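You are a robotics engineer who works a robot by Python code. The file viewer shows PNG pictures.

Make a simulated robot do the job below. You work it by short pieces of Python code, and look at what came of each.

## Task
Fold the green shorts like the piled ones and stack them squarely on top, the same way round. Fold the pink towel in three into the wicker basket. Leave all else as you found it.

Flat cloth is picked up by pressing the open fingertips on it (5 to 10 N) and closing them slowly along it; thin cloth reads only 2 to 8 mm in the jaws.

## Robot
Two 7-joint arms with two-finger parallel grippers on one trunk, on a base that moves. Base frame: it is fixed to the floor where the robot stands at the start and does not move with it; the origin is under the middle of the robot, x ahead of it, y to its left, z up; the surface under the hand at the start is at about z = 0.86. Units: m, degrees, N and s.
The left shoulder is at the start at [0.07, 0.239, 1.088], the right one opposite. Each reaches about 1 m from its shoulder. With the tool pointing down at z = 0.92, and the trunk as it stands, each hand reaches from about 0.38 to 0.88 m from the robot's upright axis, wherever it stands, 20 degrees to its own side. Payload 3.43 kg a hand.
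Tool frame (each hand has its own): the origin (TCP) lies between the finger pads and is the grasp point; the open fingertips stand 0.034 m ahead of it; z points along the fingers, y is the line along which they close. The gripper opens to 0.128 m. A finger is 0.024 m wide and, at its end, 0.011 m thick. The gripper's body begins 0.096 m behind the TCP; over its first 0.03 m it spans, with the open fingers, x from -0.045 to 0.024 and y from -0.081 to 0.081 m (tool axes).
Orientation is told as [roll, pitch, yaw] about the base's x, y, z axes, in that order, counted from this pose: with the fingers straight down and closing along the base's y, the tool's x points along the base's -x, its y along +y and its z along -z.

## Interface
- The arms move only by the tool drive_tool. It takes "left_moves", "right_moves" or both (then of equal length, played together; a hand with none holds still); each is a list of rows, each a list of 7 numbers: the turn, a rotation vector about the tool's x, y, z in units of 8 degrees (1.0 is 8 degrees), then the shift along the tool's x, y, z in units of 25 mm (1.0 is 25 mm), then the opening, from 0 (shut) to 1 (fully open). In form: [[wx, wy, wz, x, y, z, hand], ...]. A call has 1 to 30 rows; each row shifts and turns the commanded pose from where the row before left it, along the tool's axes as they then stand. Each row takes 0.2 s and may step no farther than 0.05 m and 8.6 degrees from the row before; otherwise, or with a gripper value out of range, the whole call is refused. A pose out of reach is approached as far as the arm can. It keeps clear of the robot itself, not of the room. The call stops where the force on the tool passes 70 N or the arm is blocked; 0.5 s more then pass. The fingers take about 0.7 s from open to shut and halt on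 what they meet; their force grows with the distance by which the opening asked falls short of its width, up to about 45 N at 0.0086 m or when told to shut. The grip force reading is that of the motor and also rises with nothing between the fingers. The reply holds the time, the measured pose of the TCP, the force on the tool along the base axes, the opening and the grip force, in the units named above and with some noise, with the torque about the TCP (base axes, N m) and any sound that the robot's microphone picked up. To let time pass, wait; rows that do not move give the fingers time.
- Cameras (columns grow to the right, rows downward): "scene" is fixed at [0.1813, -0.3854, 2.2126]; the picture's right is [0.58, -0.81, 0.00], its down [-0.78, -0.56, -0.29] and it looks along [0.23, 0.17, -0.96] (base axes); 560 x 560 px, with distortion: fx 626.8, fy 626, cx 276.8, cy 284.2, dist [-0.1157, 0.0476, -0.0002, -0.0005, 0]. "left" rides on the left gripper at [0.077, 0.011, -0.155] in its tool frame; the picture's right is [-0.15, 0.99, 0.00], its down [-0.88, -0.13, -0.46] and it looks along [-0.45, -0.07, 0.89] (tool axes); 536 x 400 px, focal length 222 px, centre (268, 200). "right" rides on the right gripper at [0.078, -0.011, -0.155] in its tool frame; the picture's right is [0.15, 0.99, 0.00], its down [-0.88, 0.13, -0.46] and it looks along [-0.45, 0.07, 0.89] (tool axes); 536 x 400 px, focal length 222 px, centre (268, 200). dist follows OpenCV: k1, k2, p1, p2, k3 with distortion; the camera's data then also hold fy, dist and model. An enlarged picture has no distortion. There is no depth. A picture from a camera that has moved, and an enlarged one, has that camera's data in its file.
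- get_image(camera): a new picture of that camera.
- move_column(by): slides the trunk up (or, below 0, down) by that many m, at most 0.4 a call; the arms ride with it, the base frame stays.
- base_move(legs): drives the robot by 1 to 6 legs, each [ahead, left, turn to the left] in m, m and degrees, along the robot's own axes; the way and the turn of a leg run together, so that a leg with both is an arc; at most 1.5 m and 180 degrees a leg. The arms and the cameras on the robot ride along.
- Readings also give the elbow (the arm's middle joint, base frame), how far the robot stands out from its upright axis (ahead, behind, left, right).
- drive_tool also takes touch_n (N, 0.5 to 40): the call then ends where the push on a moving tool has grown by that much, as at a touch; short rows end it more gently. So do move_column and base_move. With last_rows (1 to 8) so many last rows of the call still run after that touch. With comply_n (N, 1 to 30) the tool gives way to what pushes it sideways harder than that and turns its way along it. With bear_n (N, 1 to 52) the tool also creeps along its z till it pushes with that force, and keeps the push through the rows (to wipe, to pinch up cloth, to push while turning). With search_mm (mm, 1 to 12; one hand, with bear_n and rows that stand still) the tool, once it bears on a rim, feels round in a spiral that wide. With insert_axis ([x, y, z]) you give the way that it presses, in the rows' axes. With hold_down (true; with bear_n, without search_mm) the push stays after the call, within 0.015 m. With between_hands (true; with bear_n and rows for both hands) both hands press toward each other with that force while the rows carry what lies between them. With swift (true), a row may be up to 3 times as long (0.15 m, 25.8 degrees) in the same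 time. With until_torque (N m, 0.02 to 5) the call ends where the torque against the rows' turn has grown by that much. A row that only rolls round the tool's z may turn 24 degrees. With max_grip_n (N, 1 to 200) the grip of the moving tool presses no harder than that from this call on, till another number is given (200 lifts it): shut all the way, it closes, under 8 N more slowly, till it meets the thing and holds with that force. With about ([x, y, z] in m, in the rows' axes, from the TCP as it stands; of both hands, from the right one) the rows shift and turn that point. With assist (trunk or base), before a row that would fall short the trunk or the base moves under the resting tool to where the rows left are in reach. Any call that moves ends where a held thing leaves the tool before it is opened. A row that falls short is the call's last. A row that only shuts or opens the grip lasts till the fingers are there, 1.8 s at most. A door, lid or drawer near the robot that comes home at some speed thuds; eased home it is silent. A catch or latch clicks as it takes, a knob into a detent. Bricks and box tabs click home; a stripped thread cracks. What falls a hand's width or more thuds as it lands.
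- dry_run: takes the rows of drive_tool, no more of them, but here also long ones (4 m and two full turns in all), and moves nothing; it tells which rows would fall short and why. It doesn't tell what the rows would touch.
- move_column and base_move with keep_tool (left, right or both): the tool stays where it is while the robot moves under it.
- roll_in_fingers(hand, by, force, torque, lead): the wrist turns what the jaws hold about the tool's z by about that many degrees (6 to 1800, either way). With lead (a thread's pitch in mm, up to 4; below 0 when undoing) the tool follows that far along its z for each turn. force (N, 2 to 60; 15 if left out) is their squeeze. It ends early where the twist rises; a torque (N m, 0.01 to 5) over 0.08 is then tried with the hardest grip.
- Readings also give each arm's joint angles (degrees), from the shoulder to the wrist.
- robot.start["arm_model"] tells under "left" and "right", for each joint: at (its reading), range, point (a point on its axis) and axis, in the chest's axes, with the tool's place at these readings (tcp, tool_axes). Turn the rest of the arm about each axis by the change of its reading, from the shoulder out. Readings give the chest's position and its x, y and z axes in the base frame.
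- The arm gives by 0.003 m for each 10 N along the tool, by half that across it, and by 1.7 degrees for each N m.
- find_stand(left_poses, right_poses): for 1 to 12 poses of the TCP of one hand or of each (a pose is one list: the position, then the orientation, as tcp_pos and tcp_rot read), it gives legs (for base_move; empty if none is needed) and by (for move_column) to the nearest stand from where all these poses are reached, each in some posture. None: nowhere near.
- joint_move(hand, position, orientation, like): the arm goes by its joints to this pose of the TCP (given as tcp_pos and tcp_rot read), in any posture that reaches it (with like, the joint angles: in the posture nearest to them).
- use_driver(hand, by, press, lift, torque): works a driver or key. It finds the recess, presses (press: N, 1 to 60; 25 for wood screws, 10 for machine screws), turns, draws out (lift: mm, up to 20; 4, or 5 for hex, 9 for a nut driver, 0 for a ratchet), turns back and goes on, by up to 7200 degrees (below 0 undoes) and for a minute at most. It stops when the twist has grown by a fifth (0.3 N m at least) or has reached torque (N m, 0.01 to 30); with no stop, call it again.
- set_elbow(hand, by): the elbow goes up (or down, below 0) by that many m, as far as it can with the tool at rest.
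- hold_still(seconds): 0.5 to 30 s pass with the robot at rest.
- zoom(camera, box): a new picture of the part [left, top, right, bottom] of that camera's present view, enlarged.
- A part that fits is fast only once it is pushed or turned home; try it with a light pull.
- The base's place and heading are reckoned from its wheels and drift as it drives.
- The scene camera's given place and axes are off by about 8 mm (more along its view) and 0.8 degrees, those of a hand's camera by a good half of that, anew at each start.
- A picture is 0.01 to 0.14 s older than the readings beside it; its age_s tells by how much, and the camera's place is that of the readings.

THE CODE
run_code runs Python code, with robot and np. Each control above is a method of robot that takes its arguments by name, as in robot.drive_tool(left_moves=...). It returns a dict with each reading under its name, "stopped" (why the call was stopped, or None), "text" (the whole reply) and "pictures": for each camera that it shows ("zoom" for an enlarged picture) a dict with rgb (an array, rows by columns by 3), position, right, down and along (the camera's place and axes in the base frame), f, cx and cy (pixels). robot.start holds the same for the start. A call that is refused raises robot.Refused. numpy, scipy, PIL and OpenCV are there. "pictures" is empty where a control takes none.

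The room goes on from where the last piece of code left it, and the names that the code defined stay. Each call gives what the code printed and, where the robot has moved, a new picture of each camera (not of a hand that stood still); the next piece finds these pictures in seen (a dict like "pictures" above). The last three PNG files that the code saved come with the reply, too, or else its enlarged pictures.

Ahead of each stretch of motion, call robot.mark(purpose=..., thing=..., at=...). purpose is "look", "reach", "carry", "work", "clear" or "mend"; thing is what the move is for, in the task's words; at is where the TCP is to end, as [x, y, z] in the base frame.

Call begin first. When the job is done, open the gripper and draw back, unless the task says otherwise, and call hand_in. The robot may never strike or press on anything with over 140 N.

Request:
begin()

```text
The code runs in /workdir/runs/start0.
t: 0.0
left_tcp_pos: [0.5634, 0.2758, 1.0701]
left_tcp_rot: [0.0, 0.1, 0.1]
left_ft_force: [0.0, 0.0, 0.0]
left_moment: [0.0, 0.0, 0.0]
left_grip_width: 0.128
left_gripper_force: 0.1
left_joint angles: [123.5, 46.5, -103.3, 102.0, -65.6, 96.5, -125.7]
left_elbow: [0.34, 0.528, 1.257]
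right_tcp_pos: [0.6973, -0.2524, 1.0165]
right_tcp_rot: [0.0, 0.0, -0.1]
right_ft_force: [0.0, 0.0, 0.0]
right_moment: [0.0, 0.0, 0.0]
right_grip_width: 0.128
right_gripper_force: 0.1
right_joint angles: [108.2, 34.2, -95.6, 76.4, -76.7, 97.9, -137.6]
right_elbow: [0.425, -0.453, 1.201]
trunk travel left (down, up): [-0.568, 0.372]
robot x, y, heading: [-0.0062, 0.0012, -0.1]
stands out: [0.75, 0.3, 0.61, 0.53]
chest position: [0.0048, 0.0003, 1.0876]
chest axes: [[1.0, 0.0, -0.0044], [0.0, 1.0, -0.0002], [0.0044, 0.0002, 1.0]]
at 0 s; pictures: scene, right, left
```

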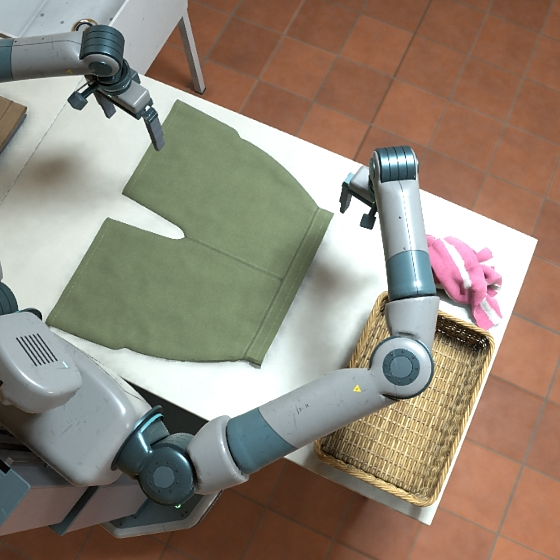

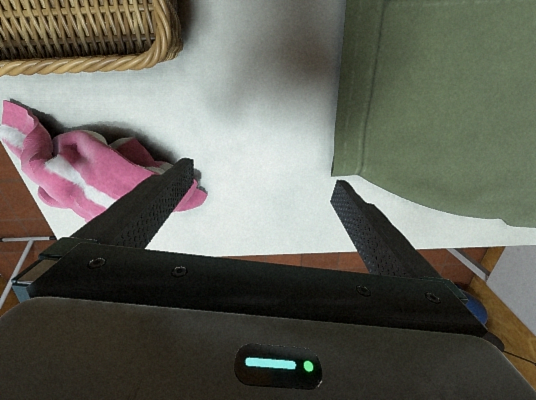

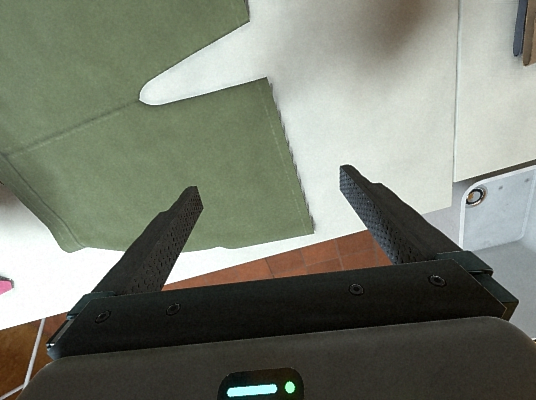

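```python
import json
print(robot.start.keys())
for k,v in robot.start['pictures'].items():
    print(k,{a:(b if a!='rgb' else b.shape) for a,b in v.items()})
print(robot.start['arm_model'])
print(robot.start['text'])
r=robot.zoom(camera='scene',box=[0,40,140,180])
r2=robot.zoom(camera='scene',box=[400,210,540,350])
r3=robot.zoom(camera='left',box=[436,0,536,100])
```

```text
dict_keys(['stopped', 'text', 't', 'left_tcp_pos', 'left_tcp_rot', 'left_ft_force', 'left_moment', 'left_grip_width', 'left_gripper_force', 'left_joint angles', 'left_elbow', 'right_tcp_pos', 'right_tcp_rot', 'right_ft_force', 'right_moment', 'right_grip_width', 'right_gripper_force', 'right_joint angles', 'right_elbow', 'trunk travel left (down, up)', 'robot x, y, heading', 'stands out', 'chest position', 'chest axes', 'pictures', 'arm_model'])
scene {'position': array([ 0.1813, -0.3854,  2.2126]), 'right': array([ 0.5847, -0.8113,  0.    ]), 'down': array([-0.7775, -0.5603, -0.2855]), 'along': array([ 0.2316,  0.1669, -0.9584]), 'f': 626.8, 'cx': 276.8, 'cy': 284.2, 'fy': 626.0, 'dist': array([-0.1157,  0.0476, -0.0002, -0.0005,  0.    ]), 'model': 'radial', 'age_s': 0.099, 'rgb': (560, 560, 3)}
right {'position': array([ 0.6193, -0.2648,  1.1715]), 'right': array([-0.1453,  0.9894, -0.0017]), 'down': array([0.8808, 0.1301, 0.4552]), 'along': array([ 0.4506,  0.0646, -0.8904]), 'f': 222.2, 'cx': 268.0, 'cy': 200.0, 'age_s': 0.078, 'rgb': (400, 536, 3)}
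left {'position': array([0.4864, 0.2867, 1.226 ]), 'right': array([ 1.450e-01,  9.894e-01, -6.000e-04]), 'down': array([ 0.8818, -0.129 ,  0.4535]), 'along': array([ 0.4486, -0.0663, -0.8913]), 'f': 222.2, 'cx': 268.0, 'cy': 200.0, 'age_s': 0.075, 'rgb': (400, 536, 3)}
{'left': {'at': [123.47, 46.46, -103.3, 101.97, -65.61, 96.51, -125.69], 'range': [[-66.0, 170.0], [-23.0, 147.0], [-147.0, 147.0], [2.0, 144.0], [-164.0, 164.0], [-115.0, 115.0], [-172.0, 172.0]], 'point': [[0.0652, 0.163, 0.0007], [0.0652, 0.2392, 0.0007], [0.1389, 0.3323, 0.0499], [0.334, 0.5278, 0.1712], [0.4196, 0.4595, 0.1973], [0.5524, 0.275, 0.2239], [0.5528, 0.2751, 0.1689]], 'axis': [[0.0, -1.0, -0.0002], [-0.5552, -0.0002, 0.8317], [-0.573, -0.7248, -0.3826], [0.4016, 0.1587, -0.902], [-0.58, 0.8062, -0.1164], [0.8113, 0.5846, 0.0062], [-0.0068, -0.0012, 1.0]], 'slides': [False, False, False, False, False, False, False], 'tcp': [0.554, 0.2753, -0.0121], 'tool_axes': [[-1.0, -0.0015, -0.0068], [-0.0015, 1.0, 0.0012], [0.0068, 0.0012, -1.0]]}, 'right': {'at': [108.15, 34.18, -95.56, 76.37, -76.69, 97.91, -137.55], 'range': [[-66.0, 170.0], [-23.0, 147.0], [-147.0, 147.0], [2.0, 144.0], [-164.0, 164.0], [-115.0, 115.0], [-172.0, 172.0]], 'point': [[0.0652, -0.1636, 0.0006], [0.0652, -0.2397, 0.0006], [0.1661, -0.3119, 0.0341], [0.4198, -0.4535, 0.1152], [0.5191, -0.4058, 0.1383], [0.6862, -0.2529, 0.1713], [0.6867, -0.2529, 0.1163]], 'axis': [[0.0, -1.0, -0.0002], [0.3157, 0.0002, -0.9489], [0.785, -0.5619, 0.261], [-0.2626, 0.0799, 0.9616], [0.7303, 0.6677, 0.144], [-0.6741, 0.7386, -0.006], [0.0089, 0.0, -1.0]], 'slides': [False, False, False, False, False, False, False], 'tcp': [0.6883, -0.2529, -0.0647], 'tool_axes': [[-1.0, 0.001, -0.0089], [0.001, 1.0, 0.0], [0.0089, 0.0, -1.0]]}}
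t: 0.0
left_tcp_pos: [0.5634, 0.2758, 1.0701]
left_tcp_rot: [0.0, 0.1, 0.1]
left_ft_force: [0.0, 0.0, 0.0]
left_moment: [0.0, 0.0, 0.0]
left_grip_width: 0.128
left_gripper_force: 0.1
left_joint angles: [123.5, 46.5, -103.3, 102.0, -65.6, 96.5, -125.7]
left_elbow: [0.34, 0.528, 1.257]
right_tcp_pos: [0.6973, -0.2524, 1.0165]
right_tcp_rot: [0.0, 0.0, -0.1]
right_ft_force: [0.0, 0.0, 0.0]
right_moment: [0.0, 0.0, 0.0]
right_grip_width: 0.128
right_gripper_force: 0.1
right_joint angles: [108.2, 34.2, -95.6, 76.4, -76.7, 97.9, -137.6]
right_elbow: [0.425, -0.453, 1.201]
trunk travel left (down, up): [-0.568, 0.372]
robot x, y, heading: [-0.0062, 0.0012, -0.1]
stands out: [0.75, 0.3, 0.61, 0.53]
chest position: [0.0048, 0.0003, 1.0876]
chest axes: [[1.0, 0.0, -0.0044], [0.0, 1.0, -0.0002], [0.0044, 0.0002, 1.0]]
at 0 s; pictures: 002_zoom.png, 003_zoom.png, 004_zoom.png
```

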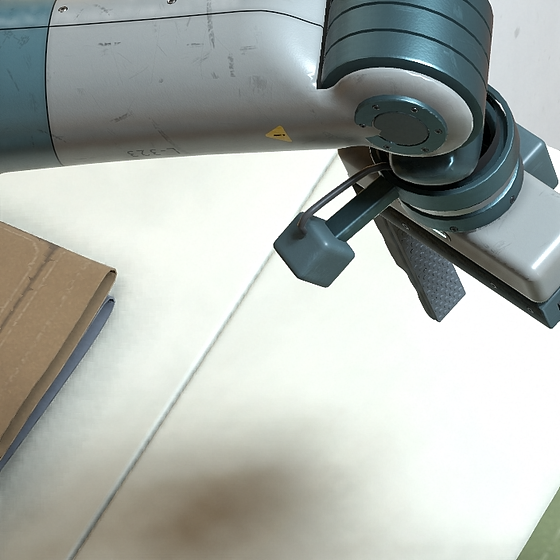

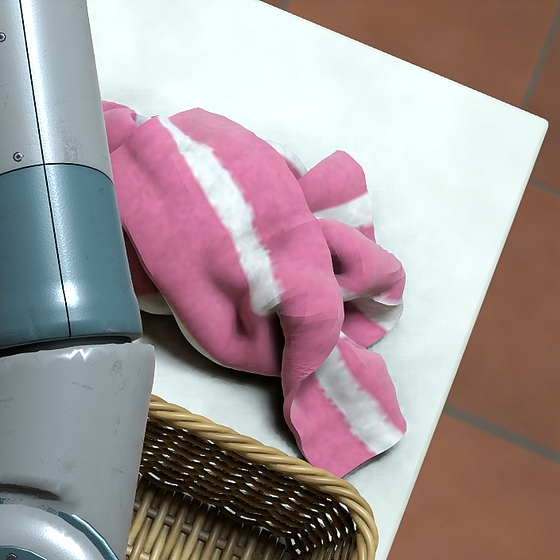

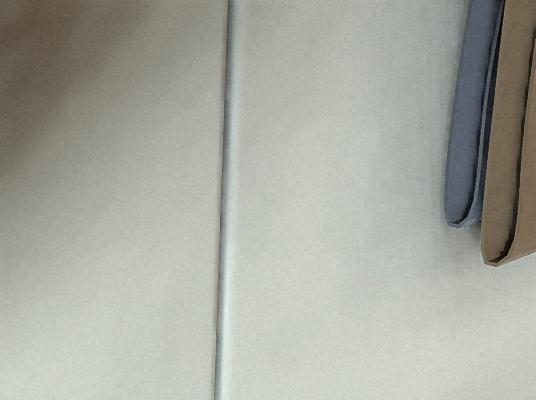

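```python
import cv2
from PIL import Image, ImageDraw
from scipy.spatial.transform import Rotation as Rot
def proj(c,P):
    P=np.asarray(P,float); d=P-np.array(c['position'])
    x=d@np.array(c['right']); y=d@np.array(c['down']); z=d@np.array(c['along'])
    z=np.where(z<1e-3,1e-3,z)
    x=x/z;y=y/z
    if c.get('dist') is not None:
        k1,k2,p1,p2,k3=c['dist']; r2=x*x+y*y; s=1+k1*r2+k2*r2**2+k3*r2**3
        x,y=x*s+2*p1*x*y+p2*(r2+2*x*x), y*s+p1*(r2+2*y*y)+2*p2*x*y
    return np.stack([c['cx']+c['f']*x,c['cy']+c.get('fy',c['f'])*y],-1)
def ray(c,u,v):
    if c.get('dist') is not None:
        K=np.array([[c['f'],0,c['cx']],[0,c.get('fy',c['f']),c['cy']],[0,0,1]])
        x,y=cv2.undistortPoints(np.array([[[u,v]]],float),K,np.array(c['dist'],float))[0,0]
    else:
        x=(u-c['cx'])/c['f']; y=(v-c['cy'])/c.get('fy',c['f'])
    d=x*np.array(c['right'])+y*np.array(c['down'])+np.array(c['along'])
    return np.array(c['position']),d/np.linalg.norm(d)
def bp(c,u,v,z=0.86):
    o,d=ray(c,u,v); return o+d*(z-o[2])/d[2]
def tri(*obs):
    A=np.zeros((3,3));b=np.zeros(3)
    for c,u,v in obs:
        o,d=ray(c,u,v); M=np.eye(3)-np.outer(d,d);A+=M;b+=M@o
    p=np.linalg.solve(A,b)
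    return p,[float(np.linalg.norm(np.cross(p-ray(c,u,v)[0],ray(c,u,v)[1]))) for c,u,v in obs]
def ortho(c,xr,yr,z=0.86,res=0.0015,grid=0.05,name=None,pts=None):
    # up = +x, left=+y
    H=int((xr[1]-xr[0])/res);W=int((yr[1]-yr[0])/res)
    X=xr[1]-np.arange(H)*res;Y=yr[1]-np.arange(W)*res
    XX,YY=np.meshgrid(X,Y,indexing='ij')
    uv=proj(c,np.stack([XX,YY,np.full_like(XX,z)],-1)).astype(np.float32)
    im=cv2.remap(np.ascontiguousarray(c['rgb']),uv[...,0],uv[...,1],cv2.INTER_CUBIC)
    I=Image.fromarray(im).convert('RGBA');O=Image.new('RGBA',I.size,(0,0,0,0));D=ImageDraw.Draw(O)
    if grid:
        for x in np.arange(np.ceil(xr[0]/grid)*grid,xr[1]+1e-9,grid):
            r=(xr[1]-x)/res;D.line([(0,r),(W,r)],fill=(0,0,255,60));D.text((2,r-10),'%.2f'%x,fill=(255,0,0,255))
        for y in np.arange(np.ceil(yr[0]/grid)*grid,yr[1]+1e-9,grid):
            r=(yr[1]-y)/res;D.line([(r,0),(r,H)],fill=(0,0,255,60));D.text((r+2,2),'%.2f'%y,fill=(255,0,0,255))
    if pts is not None:
        for p in pts:
            u=(yr[1]-p[1])/res;v=(xr[1]-p[0])/res;D.ellipse([u-3,v-3,u+3,v+3],outline=(255,255,0,255),width=2)
    I=Image.alpha_composite(I,O).convert('RGB')
    if name:I.save(name)
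    return I
S0=robot.start['pictures']
ortho(S0['scene'],(0.0,1.0),(-0.8,0.9),res=0.0014,grid=0.1,name='o1.png')
ortho(S0['left'],(0.1,1.0),(-0.2,0.9),res=0.0012,grid=0.1,name='o2.png')
ortho(S0['right'],(0.1,1.0),(-0.8,0.3),res=0.0012,grid=0.1,name='o3.png')
```

```text
at 0 s; pictures: o1.png, o2.png, o3.png
```

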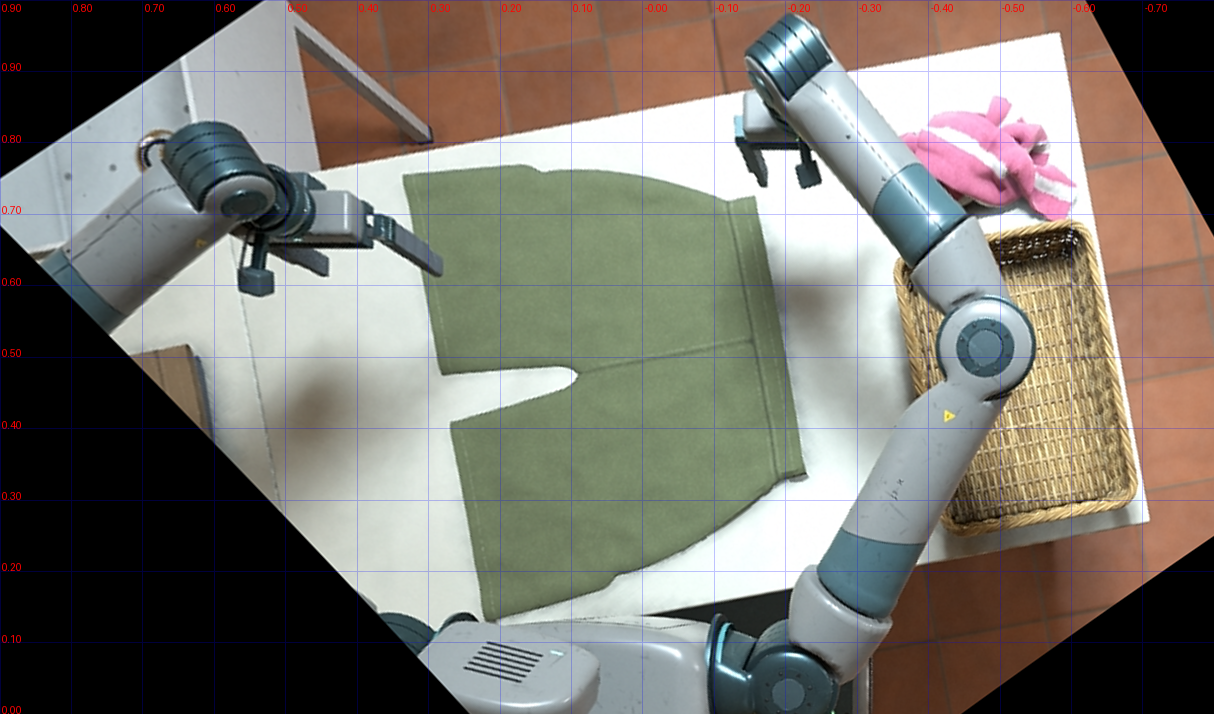

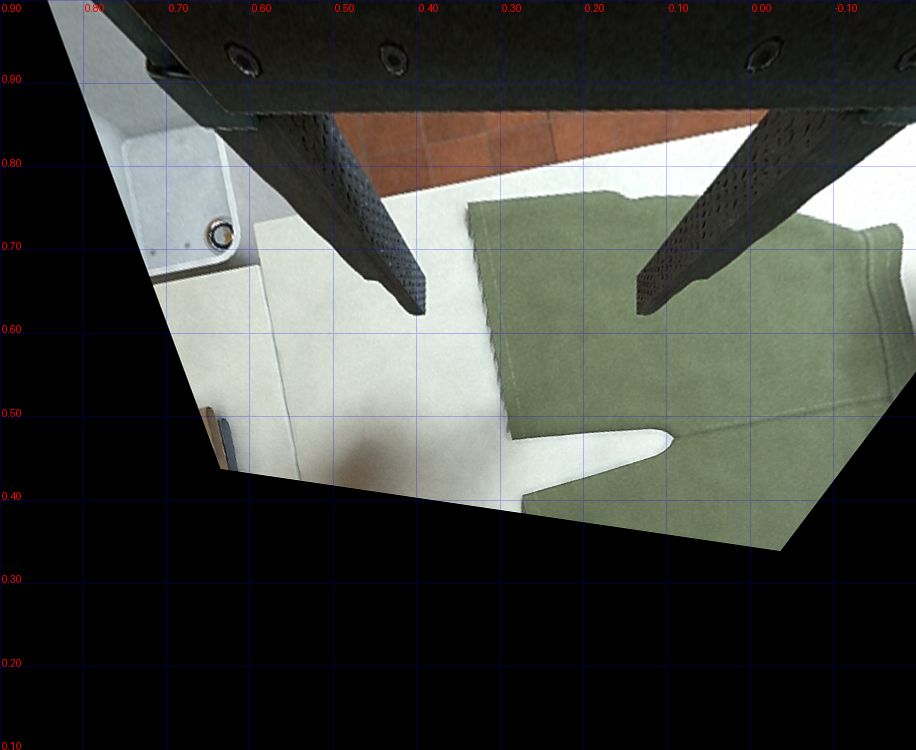

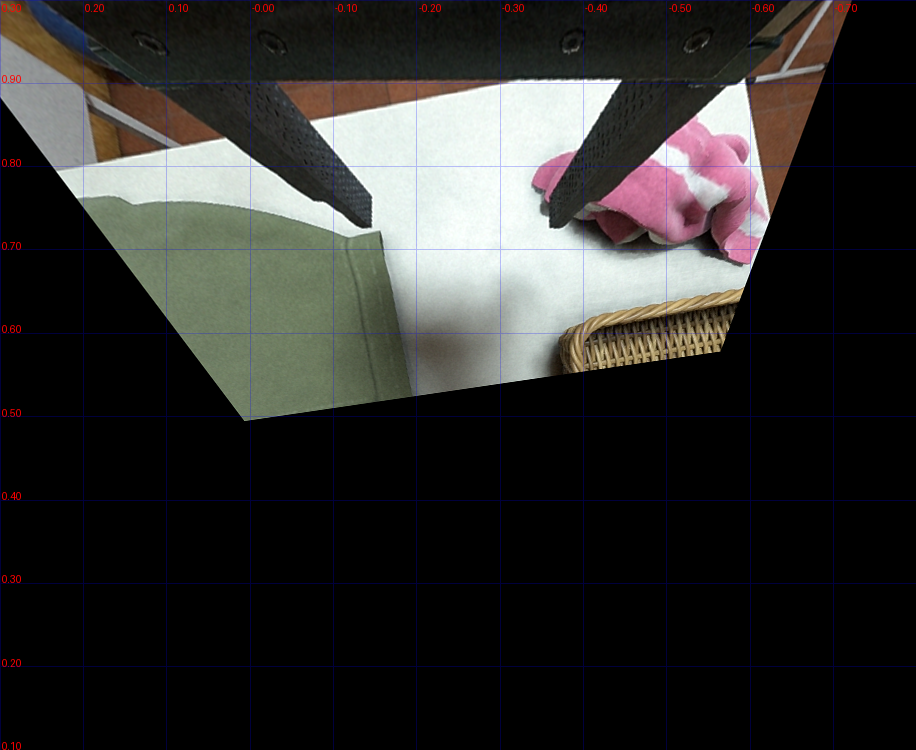

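```python
from scipy.spatial.transform import Slerp
R0=np.diag([-1.,1,-1])
def RM(rpy): return Rot.from_euler('xyz',rpy,degrees=True).as_matrix()@R0
def RPY(R): return Rot.from_matrix(R@R0).as_euler('xyz',degrees=True)
ST={'last':robot.start}
GRIP={'left':1.0,'right':1.0}
def upd(r):
    if 'left_tcp_pos' in r or 'right_tcp_pos' in r:
        d=dict(ST['last']); d.update(r); ST['last']=d
    return r
def pose(h):
    r=ST['last']; return np.array(r[h+'_tcp_pos'],float),RM(r[h+'_tcp_rot'])
def rows_from(p,R,poses):
    rows=[]
    for (q,Q,g) in poses:
        w=Rot.from_matrix(R.T@Q).as_rotvec(degrees=True)/8
        s=R.T@(np.array(q)-p)/0.025
        rows.append([float(a) for a in list(w)+list(s)+[float(np.clip(g,0,1))]])
        p=np.array(q,float);R=Q
    return rows
def seg(p,R,g0,q,Q,g1,n,ease=False):
    sl=Slerp([0,1],Rot.from_matrix([R,Q])); out=[]
    for i in range(1,n+1):
        t=i/n
        if ease: t=0.5*t+0.5*(0.5-0.5*np.cos(np.pi*t))
        out.append((p+(np.array(q)-p)*t,sl(t).as_matrix(),g0+(g1-g0)*t))
    return out
def nrows(p,R,q,Q,step=0.035,ang=6.5):
    return max(1,int(np.ceil(max(np.linalg.norm(np.array(q)-p)/step,np.degrees(Rot.from_matrix(R.T@Q).magnitude())/ang)-1e-6)))
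def show(r,hs=('left','right')):
    print('t',r.get('t'),'stopped:',r.get('stopped'))
    for h in hs:
        if h+'_tcp_pos' in r: print(' ',h,r[h+'_tcp_pos'],r[h+'_tcp_rot'],'F',r[h+'_ft_force'],'w',r[h+'_grip_width'],'gf',r[h+'_gripper_force'],'elb',r.get(h+'_elbow'),'q',r.get(h+'_joint angles'))
    print('  base',r.get('robot x, y, heading'),'chest',r.get('chest position'))
    known=('t:','left_','right_','trunk travel','robot x','stands out','chest ')
    for l in r['text'].split('\n'):
        if not l.startswith(known): print('  >',l)
p,R=pose('left')
for q,rpy in [([0.40,0.64,1.12],[0,0,0]),([0.40,0.66,1.10],[0,0,10]),([0.42,0.62,1.12],[10,0,10])]:
    Q=RM(rpy)
    n=nrows(p,R,q,Q)
    rows=rows_from(p,R,seg(p,R,1,q,Q,1,n))
    print(q,rpy,robot.dry_run(left_moves=rows)['text'])
```

```text
[0.4, 0.64, 1.12] [0, 0, 0] left hand would fall short: row 11, 12 (row 11: joint 1, 6 at its end (1 is at the shoulder); short by 0.005 m and 0.0 degrees; another posture of the arm reaches the last pose; with assist the robot looks for a place from which the rows are in reach)
[0.4, 0.66, 1.1] [0, 0, 10] left hand would fall short: row 11, 12 (row 11: joint 1, 6 at its end (1 is at the shoulder); short by 0.005 m and 0.0 degrees; another posture of the arm reaches the last pose; with assist the robot looks for a place from which the rows are in reach)
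[0.42, 0.62, 1.12] [10, 0, 10] every row is in reach
at 0 s; pictures: scene
```

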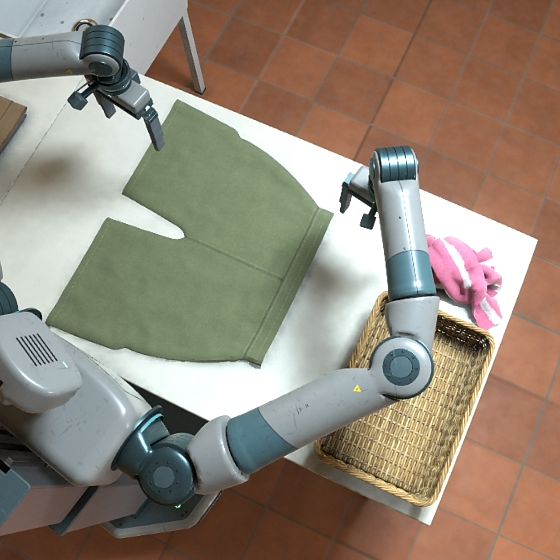

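```python
p,R=pose('left')
q=[0.43,0.57,1.10];Q=RM([16,6,8])
rows=rows_from(p,R,seg(p,R,1,q,Q,1,nrows(p,R,q,Q),ease=True))
d=robot.dry_run(left_moves=rows)['text'];print(d)
if 'every row' in d:
    robot.mark(purpose='look',thing='piled shorts',at=q)
    r=upd(robot.drive_tool(left_moves=rows));show(r)
    P1=robot.get_image(camera='left')['pictures']['left']
    ortho(P1,(0.1,0.7),(0.45,1.05),z=0.885,res=0.0007,grid=0.05,name='o1.png')
```

```text
every row is in reach
t 3.5 stopped: None
  left [0.4288, 0.5703, 1.1015] [15.9, 5.9, 8.1] F [-0.3, 0.5, -0.4] w 0.128 gf 0.1 elb [0.153, 0.631, 1.245] q [160.1, 68.7, -140.0, 103.7, -76.4, 115.8, -149.0]
  right [0.6973, -0.2516, 1.017] [-0.1, 0.1, -0.1] F [0.1, 0.3, 0.5] w 0.128 gf 0.1 elb [0.426, -0.452, 1.201] q [108.1, 34.1, -95.6, 76.1, -76.7, 97.9, -137.7]
  base [-0.0062, 0.0012, -0.1] chest [0.0039, 0.001, 1.0882]
  > left joints allow a turn about the tool's z of: [20.0, -320.0]
at 3 s; pictures: scene, left, o1.png
```

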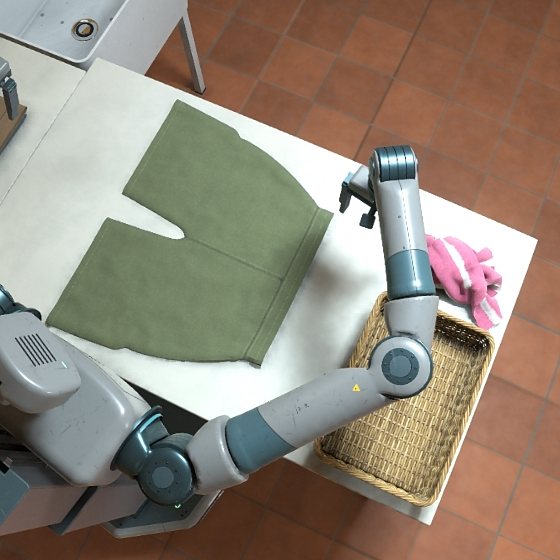

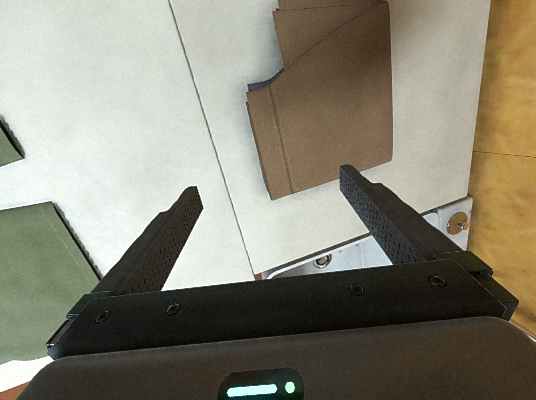

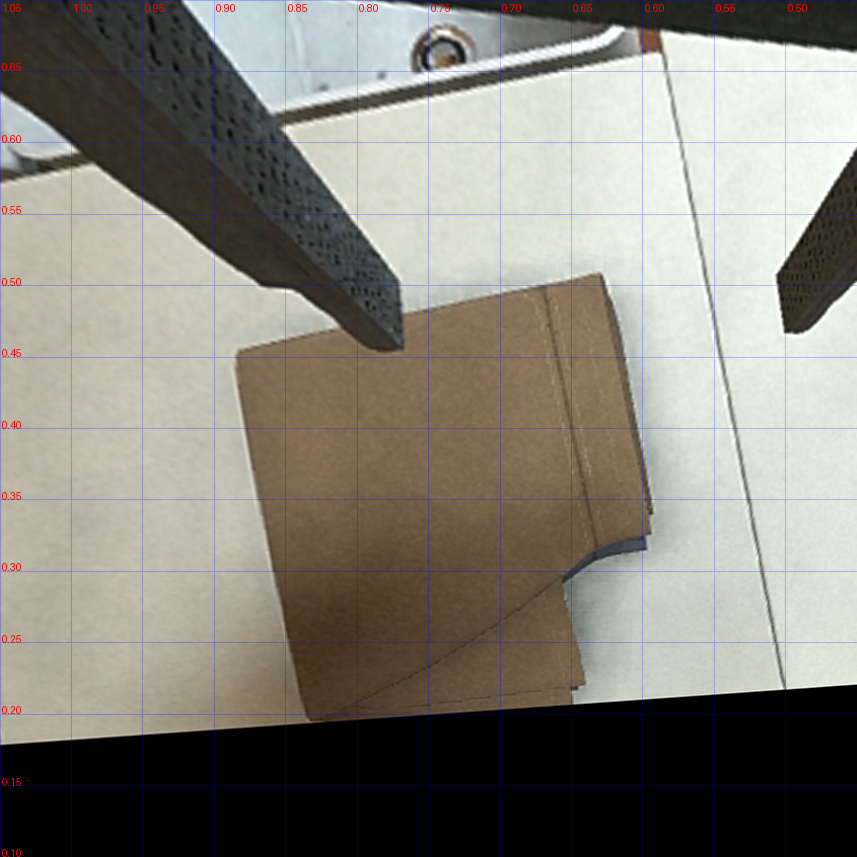

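```python
Z1=robot.zoom(camera='left',box=[200,0,440,210])['pictures']['zoom']
Z2=robot.zoom(camera='left',box=[230,120,330,210])['pictures']['zoom']
Z3=robot.zoom(camera='left',box=[230,0,350,110])['pictures']['zoom']
```

```text
at 3 s; pictures: 013_zoom.png, 014_zoom.png, 015_zoom.png
```

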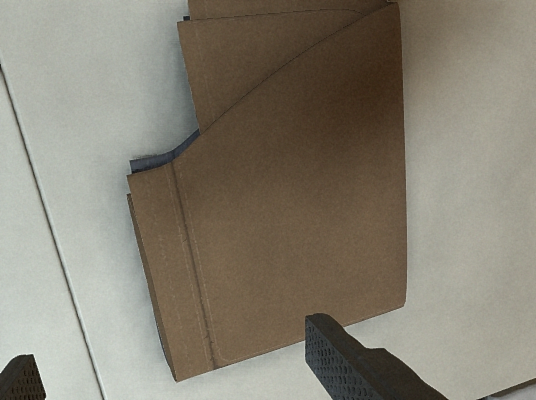

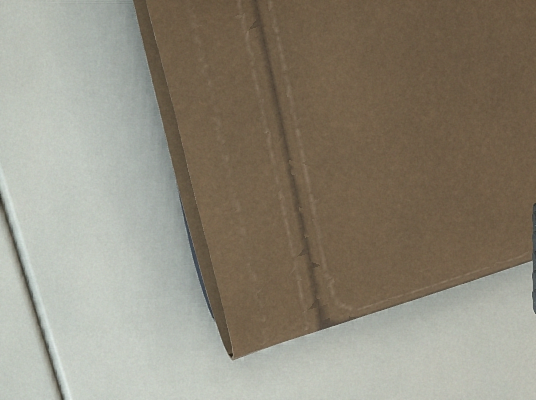

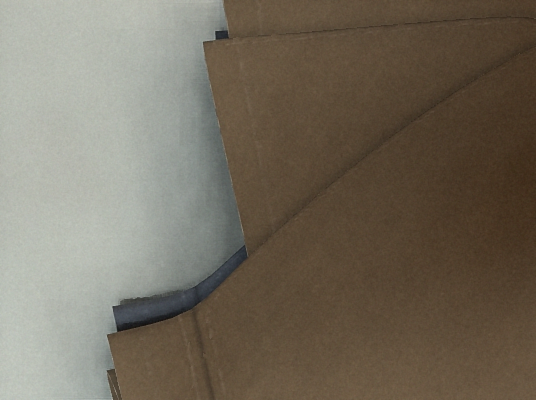

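```python
c=P1
for n,uv in dict(cnt_left_top=(490,2),cnt_left_bot=(468,195),line_a=(474,152),line_b=(535,157),seam_a=(168,0),seam_b=(254,276)).items():
    print(n,bp(c,*uv).round(3),'floor',bp(c,*uv,z=0).round(3))
print(c['position'])
Zs=robot.zoom(camera='scene',box=[0,80,60,160])['pictures']['zoom']
Zw=robot.zoom(camera='left',box=[336,0,536,270])['pictures']['zoom']
Zb=robot.zoom(camera='scene',box=[0,300,260,560])['pictures']['zoom']
```

```text
cnt_left_top [0.17  1.085 0.86 ] floor [-0.265  2.275  0.   ]
cnt_left_bot [0.57  1.165 0.86 ] floor [0.992 2.526 0.   ]
line_a [0.459 1.147 0.86 ] floor [0.642 2.467 0.   ]
line_b [0.487 1.374 0.86 ] floor [0.732 3.181 0.   ]
seam_a [0.208 0.499 0.86 ] floor [-0.146  0.432  0.   ]
seam_b [0.688 0.591 0.86 ] floor [1.363 0.723 0.   ]
[0.373  0.5299 1.2617]
at 3 s; pictures: 016_zoom.png, 017_zoom.png, 018_zoom.png
```

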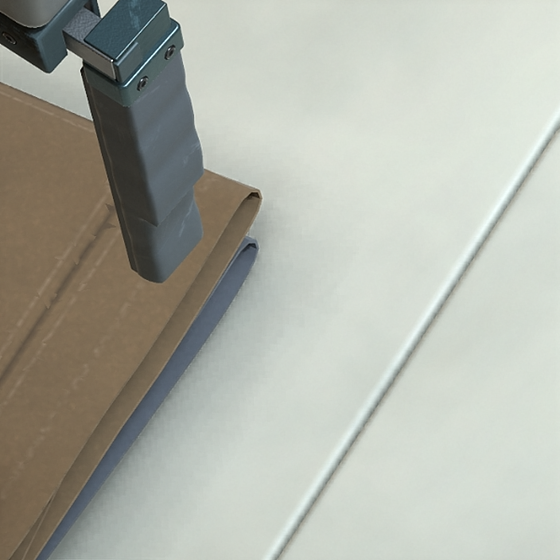

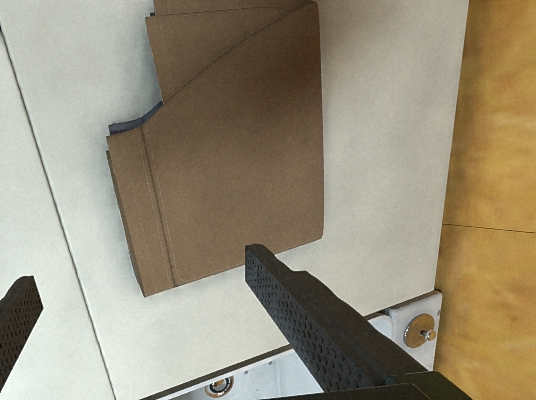

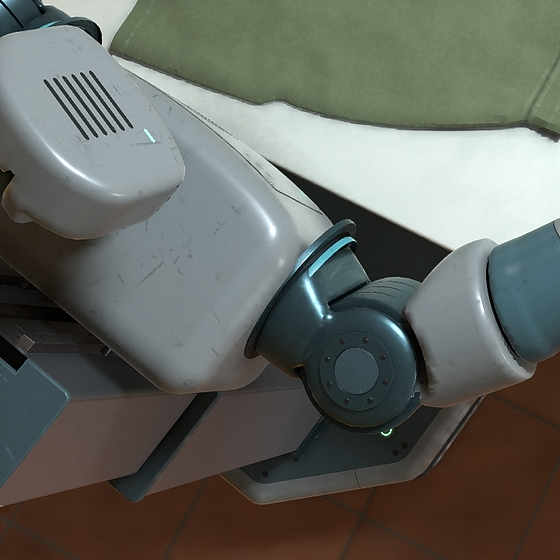

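```python
Z0=r3['pictures']['zoom']
print('brown corner',tri((Zs,259,191),(Z0,497,266),(Z2,233,357)))
print('brown corner (L only)',tri((Z0,497,266),(Z2,233,357)))
print('blue corner',tri((Zs,255,238),(Z0,459,227)))
S1=robot.get_image(camera='scene')['pictures']['scene']
zz={}
for n,b in dict(a=[150,80,250,180],b=[270,170,370,270],c=[210,300,310,400]).items():
    zz[n]=robot.zoom(camera='scene',box=b)['pictures']['zoom']
```

```text
brown corner (array([0.51402152, 0.63242606, 0.87417857]), [0.005526448296136338, 0.003926373678699435, 0.0018155083392586036])
brown corner (L only) (array([0.51218806, 0.63314939, 0.87840614]), [0.00028842955934367965, 0.0002884295593437948])
blue corner (array([0.49736237, 0.60356744, 0.8902852 ]), [0.0017290306612970114, 0.0017290306612969158])
at 3 s; pictures: 020_zoom.png, 021_zoom.png, 022_zoom.png
```

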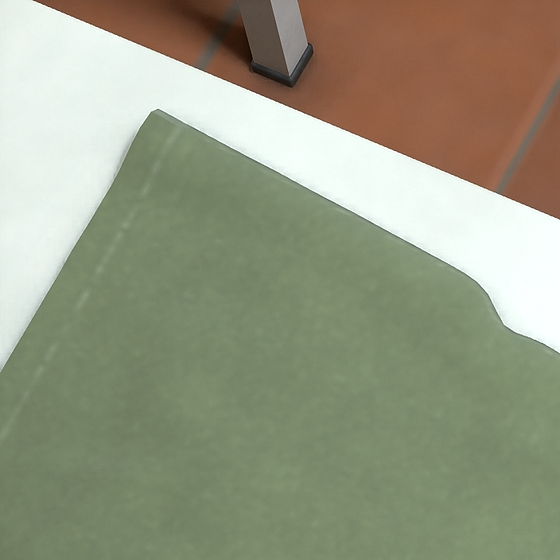

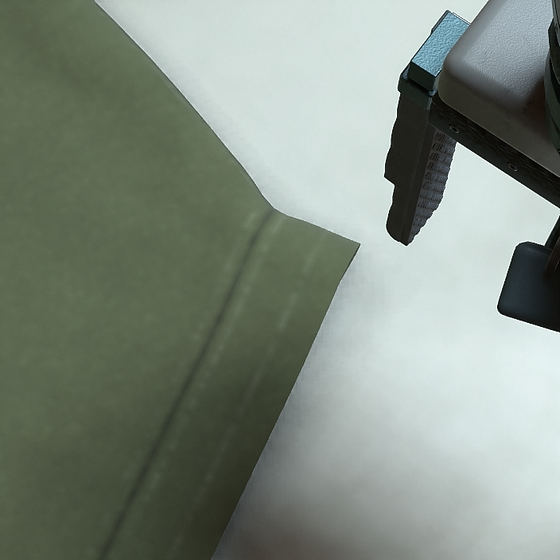

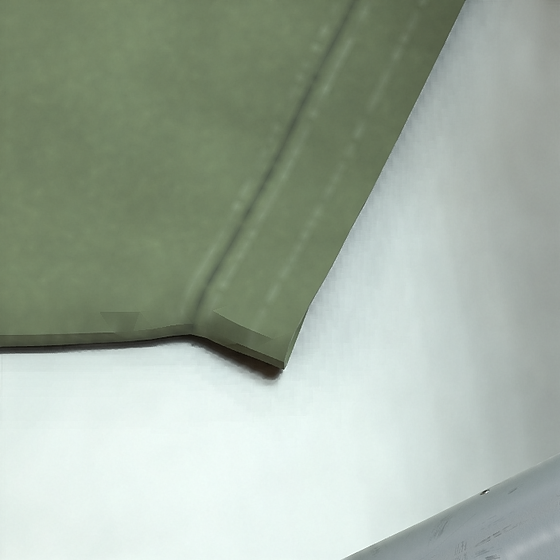

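```python
za=robot.zoom(camera='right',box=[300,110,400,190])['pictures']['zoom']
zb=robot.zoom(camera='left',box=[0,100,110,290])['pictures']['zoom']
zc=robot.zoom(camera='scene',box=[30,270,140,380])['pictures']['zoom']
```

```text
at 3 s; pictures: 023_zoom.png, 024_zoom.png, 025_zoom.png
```

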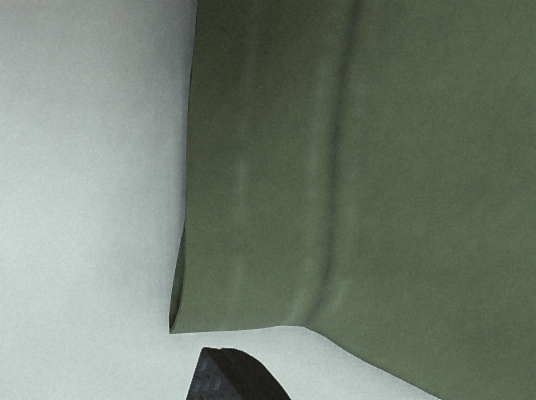

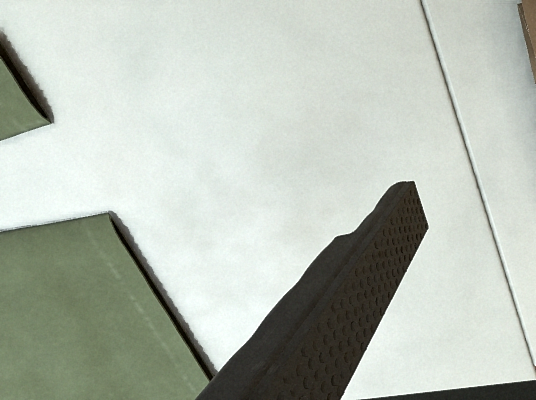

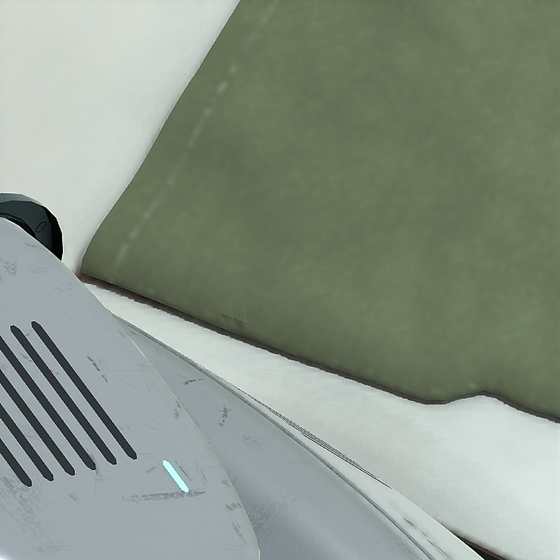

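```python
TH=10.4
U=np.array([np.cos(np.radians(TH)),np.sin(np.radians(TH)),0]);V=np.array([-U[1],U[0],0]);ZZ=np.array([0,0,1.])
def T(u,v,z): return u*U+v*V+z*ZZ
def uvz(p): p=np.asarray(p,float); return np.array([p@U,p@V,p[2]])
def orthoT(c,ur,vr,z=0.86,res=0.001,grid=0.05,name=None,pts=None):
    c2=dict(c)
    for k in ('position','right','down','along'): c2[k]=uvz(c[k])
    return ortho(c2,ur,vr,z,res,grid,name,pts)
print('far hem outer',uvz(bp(zz['a'],155,110,0.866)),uvz(bp(S0['left'],314,234,0.866)))
print('far waist',uvz(bp(zz['b'],360,243,0.866)),uvz(bp(za,172,333,0.866)))
print('near waist',uvz(bp(zz['c'],285,367,0.866)))
print('near hem outer',uvz(bp(zc,82,272,0.866)))
print('far hem inner',uvz(bp(zb,110,212,0.866)),uvz(bp(S0['left'],267,78,0.866)),uvz(bp(S1,122,193,0.866)))
print('near hem inner',uvz(bp(zb,53,122,0.866)),uvz(bp(S0['left'],249,21,0.866)),uvz(bp(S1,107,218,0.866)))
print(tri((zb,110,212),(S0['left'],267,78)))
print(tri((S0['right'],333,176),(zz['b'],360,243)))
orthoT(S1,(0.05,0.9),(-0.8,0.6),z=0.864,res=0.0011,name='o1.png')
orthoT(Zw,(0.25,0.85),(0.4,1.1),z=0.88,res=0.0007,name='o2.png')
AM=robot.start['arm_model']
def fk(h,q):
    m=AM[h];R=np.eye(3);t=np.zeros(3);pts=[];axs=[]
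    for i in range(7):
        a=np.array(m['axis'][i]);a=a/np.linalg.norm(a);p=np.array(m['point'][i])
        pts.append(R@p+t);axs.append(R@a)
        Ri=Rot.from_rotvec(a*np.radians(q[i]-m['at'][i])).as_matrix()
        t=t+R@(p-Ri@p);R=R@Ri
    return R@np.array(m['tcp'])+t,R@np.array(m['tool_axes']).T,np.array(pts),np.array(axs)
p_,R_,pts,_=fk('left',ST['last']['left_joint angles'])
print(p_+ST['last']['chest position'],RPY(R_),pts.round(3))
print(np.linalg.norm(pts[3]-pts[1]),np.linalg.norm(pts[5]-pts[3]),np.linalg.norm(p_-pts[5]))
```

```text
far hem outer [0.79978557 0.19069348 0.866     ] [0.8038369  0.19684759 0.866     ]
far waist [ 0.68465931 -0.28730704  0.866     ] [ 0.68220828 -0.28394086  0.866     ]
near waist [ 0.28989883 -0.28767977  0.866     ]
near hem outer [0.16650761 0.18762682 0.866     ]
far hem inner [0.51747536 0.19736966 0.866     ] [0.51892457 0.19627243 0.866     ] [0.51782618 0.18752271 0.866     ]
near hem inner [0.45020008 0.1969213  0.866     ] [0.45048002 0.19512531 0.866     ] [0.44708704 0.18784542 0.866     ]
(array([0.47439032, 0.28648631, 0.86387323]), [0.0005629615906759605, 0.0005629615906758106])
(array([ 0.71245488, -0.16428271,  0.89495975]), [0.0010981549396277845, 0.0010981549396279645])
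[0.42408264 0.56978087 1.10582219] [15.91831099  5.46695715  8.09220516] [[0.065 0.163 0.001]
 [0.065 0.239 0.001]
 [0.081 0.359 0.045]
 [0.148 0.631 0.157]
 [0.252 0.61  0.194]
 [0.451 0.508 0.244]
 [0.444 0.522 0.191]]
0.4296652178933103 0.3382076290699283 0.2360056158251751
at 3 s; pictures: o1.png, o2.png
```

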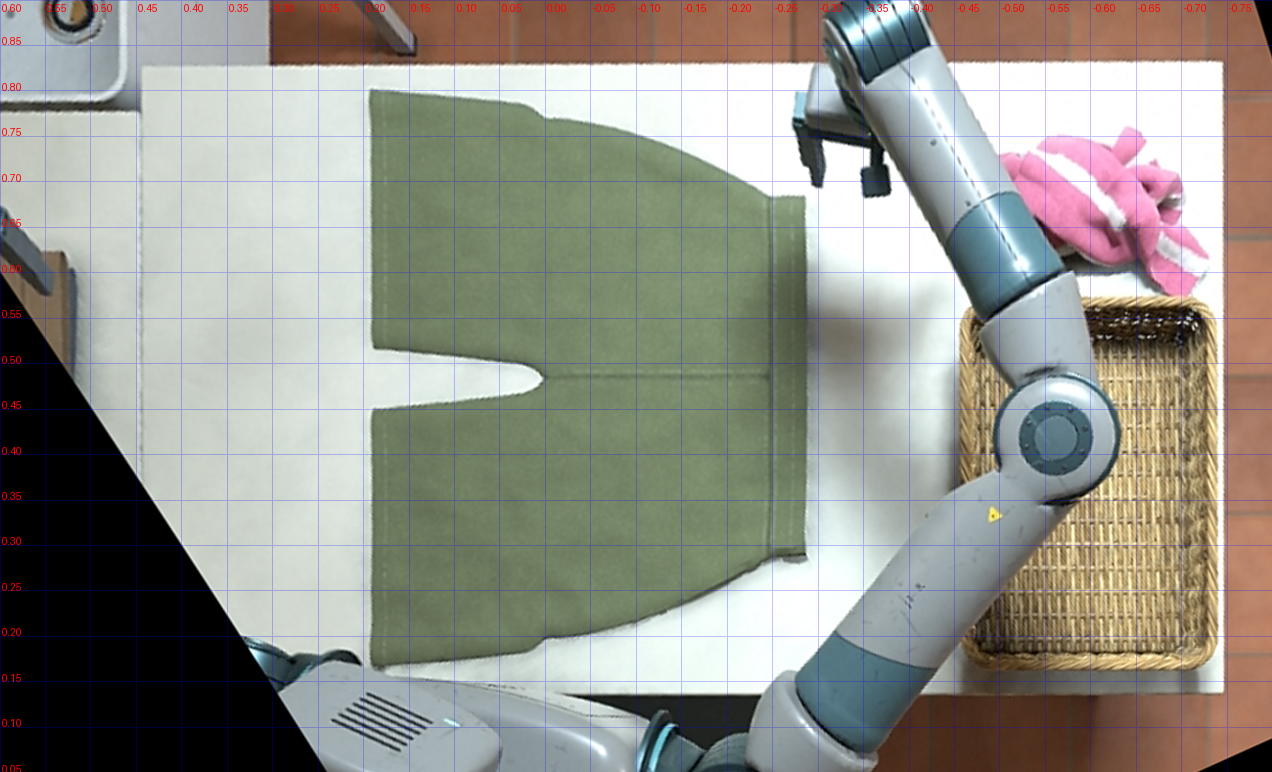

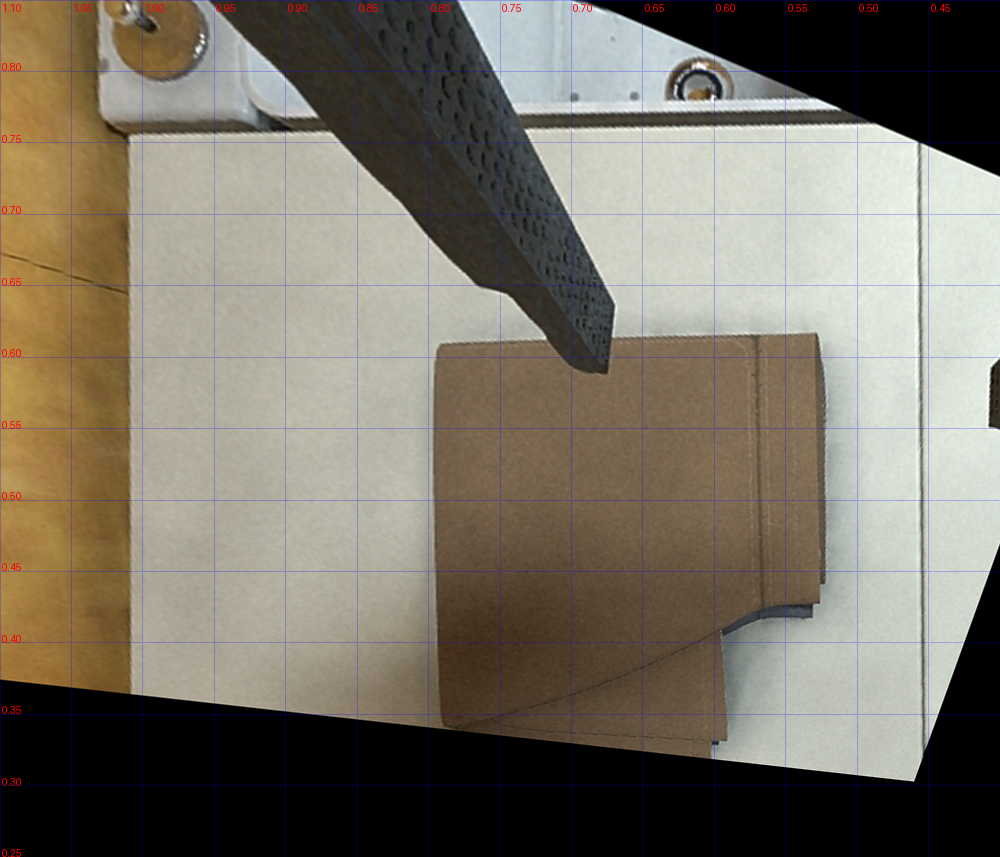

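```python
show(ST['last'])
orthoT(S1,(-1.0,0.6),(-1.2,0.9),z=0.0,res=0.0025,grid=0.2,name='o1.png')
CAM={'left':dict(p=np.array([0.077,0.011,-0.155])),'right':dict(p=np.array([0.078,-0.011,-0.155]))}
for h in CAM:
    R=RM(robot.start[h+'_tcp_rot']);c=S0[h]
    CAM[h]=dict(p=R.T@(c['position']-np.array(robot.start[h+'_tcp_pos'])),right=R.T@c['right'],down=R.T@c['down'],along=R.T@c['along'])
def fakecam(h,p,R):
    m=CAM[h];return dict(position=np.array(p)+R@m['p'],right=R@m['right'],down=R@m['down'],along=R@m['along'],f=222.2,cx=268,cy=200)
def RA(axis,deg): return Rot.from_rotvec(np.array(axis,float)/np.linalg.norm(axis)*np.radians(deg)).as_matrix()
p,R=pose('left')
for q,Q in [([0.50,0.49,1.11],RA(V,20)@RM([0,0,60])),([0.50,0.49,1.11],RA(V,25)@RA(U,12)@RM([0,0,60])),([0.50,0.49,1.11],RA(V,15)@RA(U,15)@RM([0,0,75]))]:
    c=fakecam('left',q,Q)
    print(RPY(Q).round(0),[uvz(bp(c,*a))[:2].round(2).tolist() for a in [(0,0),(268,0),(535,0),(535,120),(535,240),(400,160),(268,280)]])
    rows=rows_from(p,R,seg(p,R,1,q,Q,1,nrows(p,R,q,Q)))
    print(robot.dry_run(left_moves=rows)['text'])
```

```text
t 3.5 stopped: None
  left [0.4288, 0.5703, 1.1015] [15.9, 5.9, 8.1] F [-0.3, 0.5, -0.4] w 0.128 gf 0.1 elb [0.153, 0.631, 1.245] q [160.1, 68.7, -140.0, 103.7, -76.4, 115.8, -149.0]
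  right [0.6973, -0.2516, 1.017] [-0.1, 0.1, -0.1] F [0.1, 0.3, 0.5] w 0.128 gf 0.1 elb [0.426, -0.452, 1.201] q [108.1, 34.1, -95.6, 76.1, -76.7, 97.9, -137.7]
  base [-0.0062, 0.0012, -0.1] chest [0.0039, 0.001, 1.0882]
  > left joints allow a turn about the tool's z of: [20.0, -320.0]
[15. 13. 62.] [[0.6, 0.0], [0.33, 0.26], [-0.11, 0.67], [0.02, 0.89], [0.2, 1.18], [0.34, 0.65], [0.72, 0.58]]
every row is in reach
[27.  7. 59.] [[0.55, 0.1], [0.29, 0.33], [-0.41, 0.96], [-0.27, 1.36], [-0.04, 2.07], [0.29, 0.81], [0.73, 0.64]]
every row is in reach
[20. -7. 72.] [[0.67, 0.15], [0.41, 0.31], [-0.13, 0.63], [-0.21, 1.02], [-0.44, 2.1], [0.27, 0.75], [0.75, 0.79]]
every row is in reach
at 3 s; pictures: scene, o1.png
```

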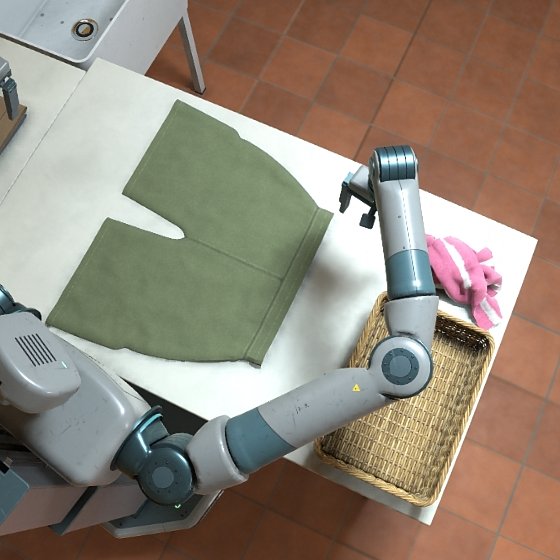

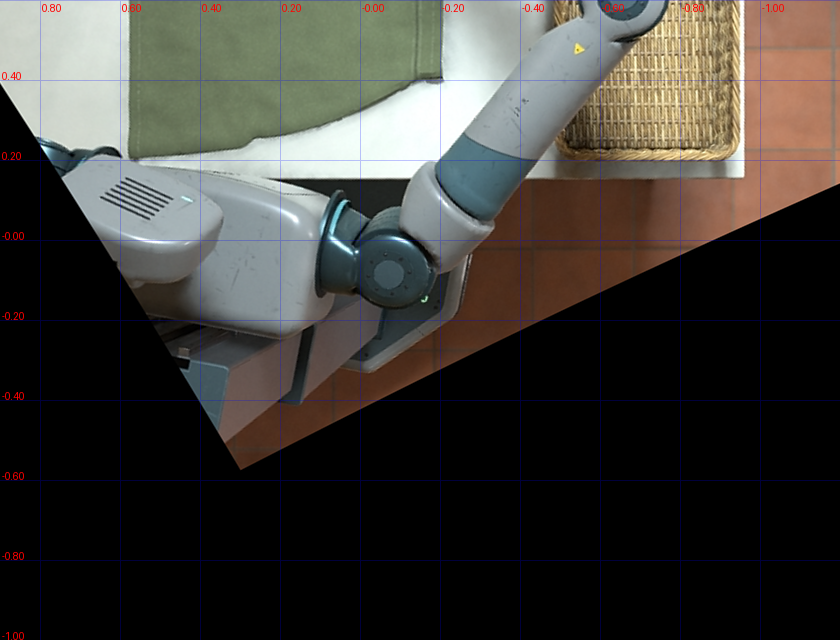

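```python
p,R=pose('left')
q=[0.51,0.49,1.10];Q=RA(V,22)@RA(U,10)@RM([0,0,62])
rows=rows_from(p,R,seg(p,R,1,q,Q,1,nrows(p,R,q,Q,ang=7.5)))
robot.mark(purpose='reach',thing='green shorts, far hem corner',at=T(0.777,0.15,0.895).tolist())
r=upd(robot.drive_tool(left_moves=rows));show(r)
P2=robot.get_image(camera='left')['pictures']['left']
Zp=robot.zoom(camera='left',box=[250,60,490,240])['pictures']['zoom']
orthoT(P2,(-0.4,0.85),(0.2,1.15),z=0.865,res=0.0013,name='o1.png')
orthoT(Zp,(0.25,0.7),(0.45,0.9),z=0.878,res=0.0006,name='o2.png')
```

```text
t 5.7 stopped: None
  left [0.51, 0.4883, 1.0995] [23.6, 6.0, 61.5] F [-1.3, -0.1, 0.2] w 0.128 gf 0.1 elb [0.272, 0.549, 1.306] q [142.1, 49.1, -139.3, 83.4, -56.6, 113.1, -99.7]
  right [0.6974, -0.2517, 1.0169] [-0.1, 0.1, 0.0] F [0.2, 0.6, 0.2] w 0.128 gf 0.0 elb [0.425, -0.453, 1.201] q [108.2, 34.1, -95.5, 76.2, -76.6, 98.0, -137.6]
  base [-0.0062, 0.0012, -0.1] chest [0.0047, 0.0008, 1.0869]
  > left joints allow a turn about the tool's z of: [70.0, -270.0]
at 6 s; pictures: scene, left, o1.png, o2.png
```

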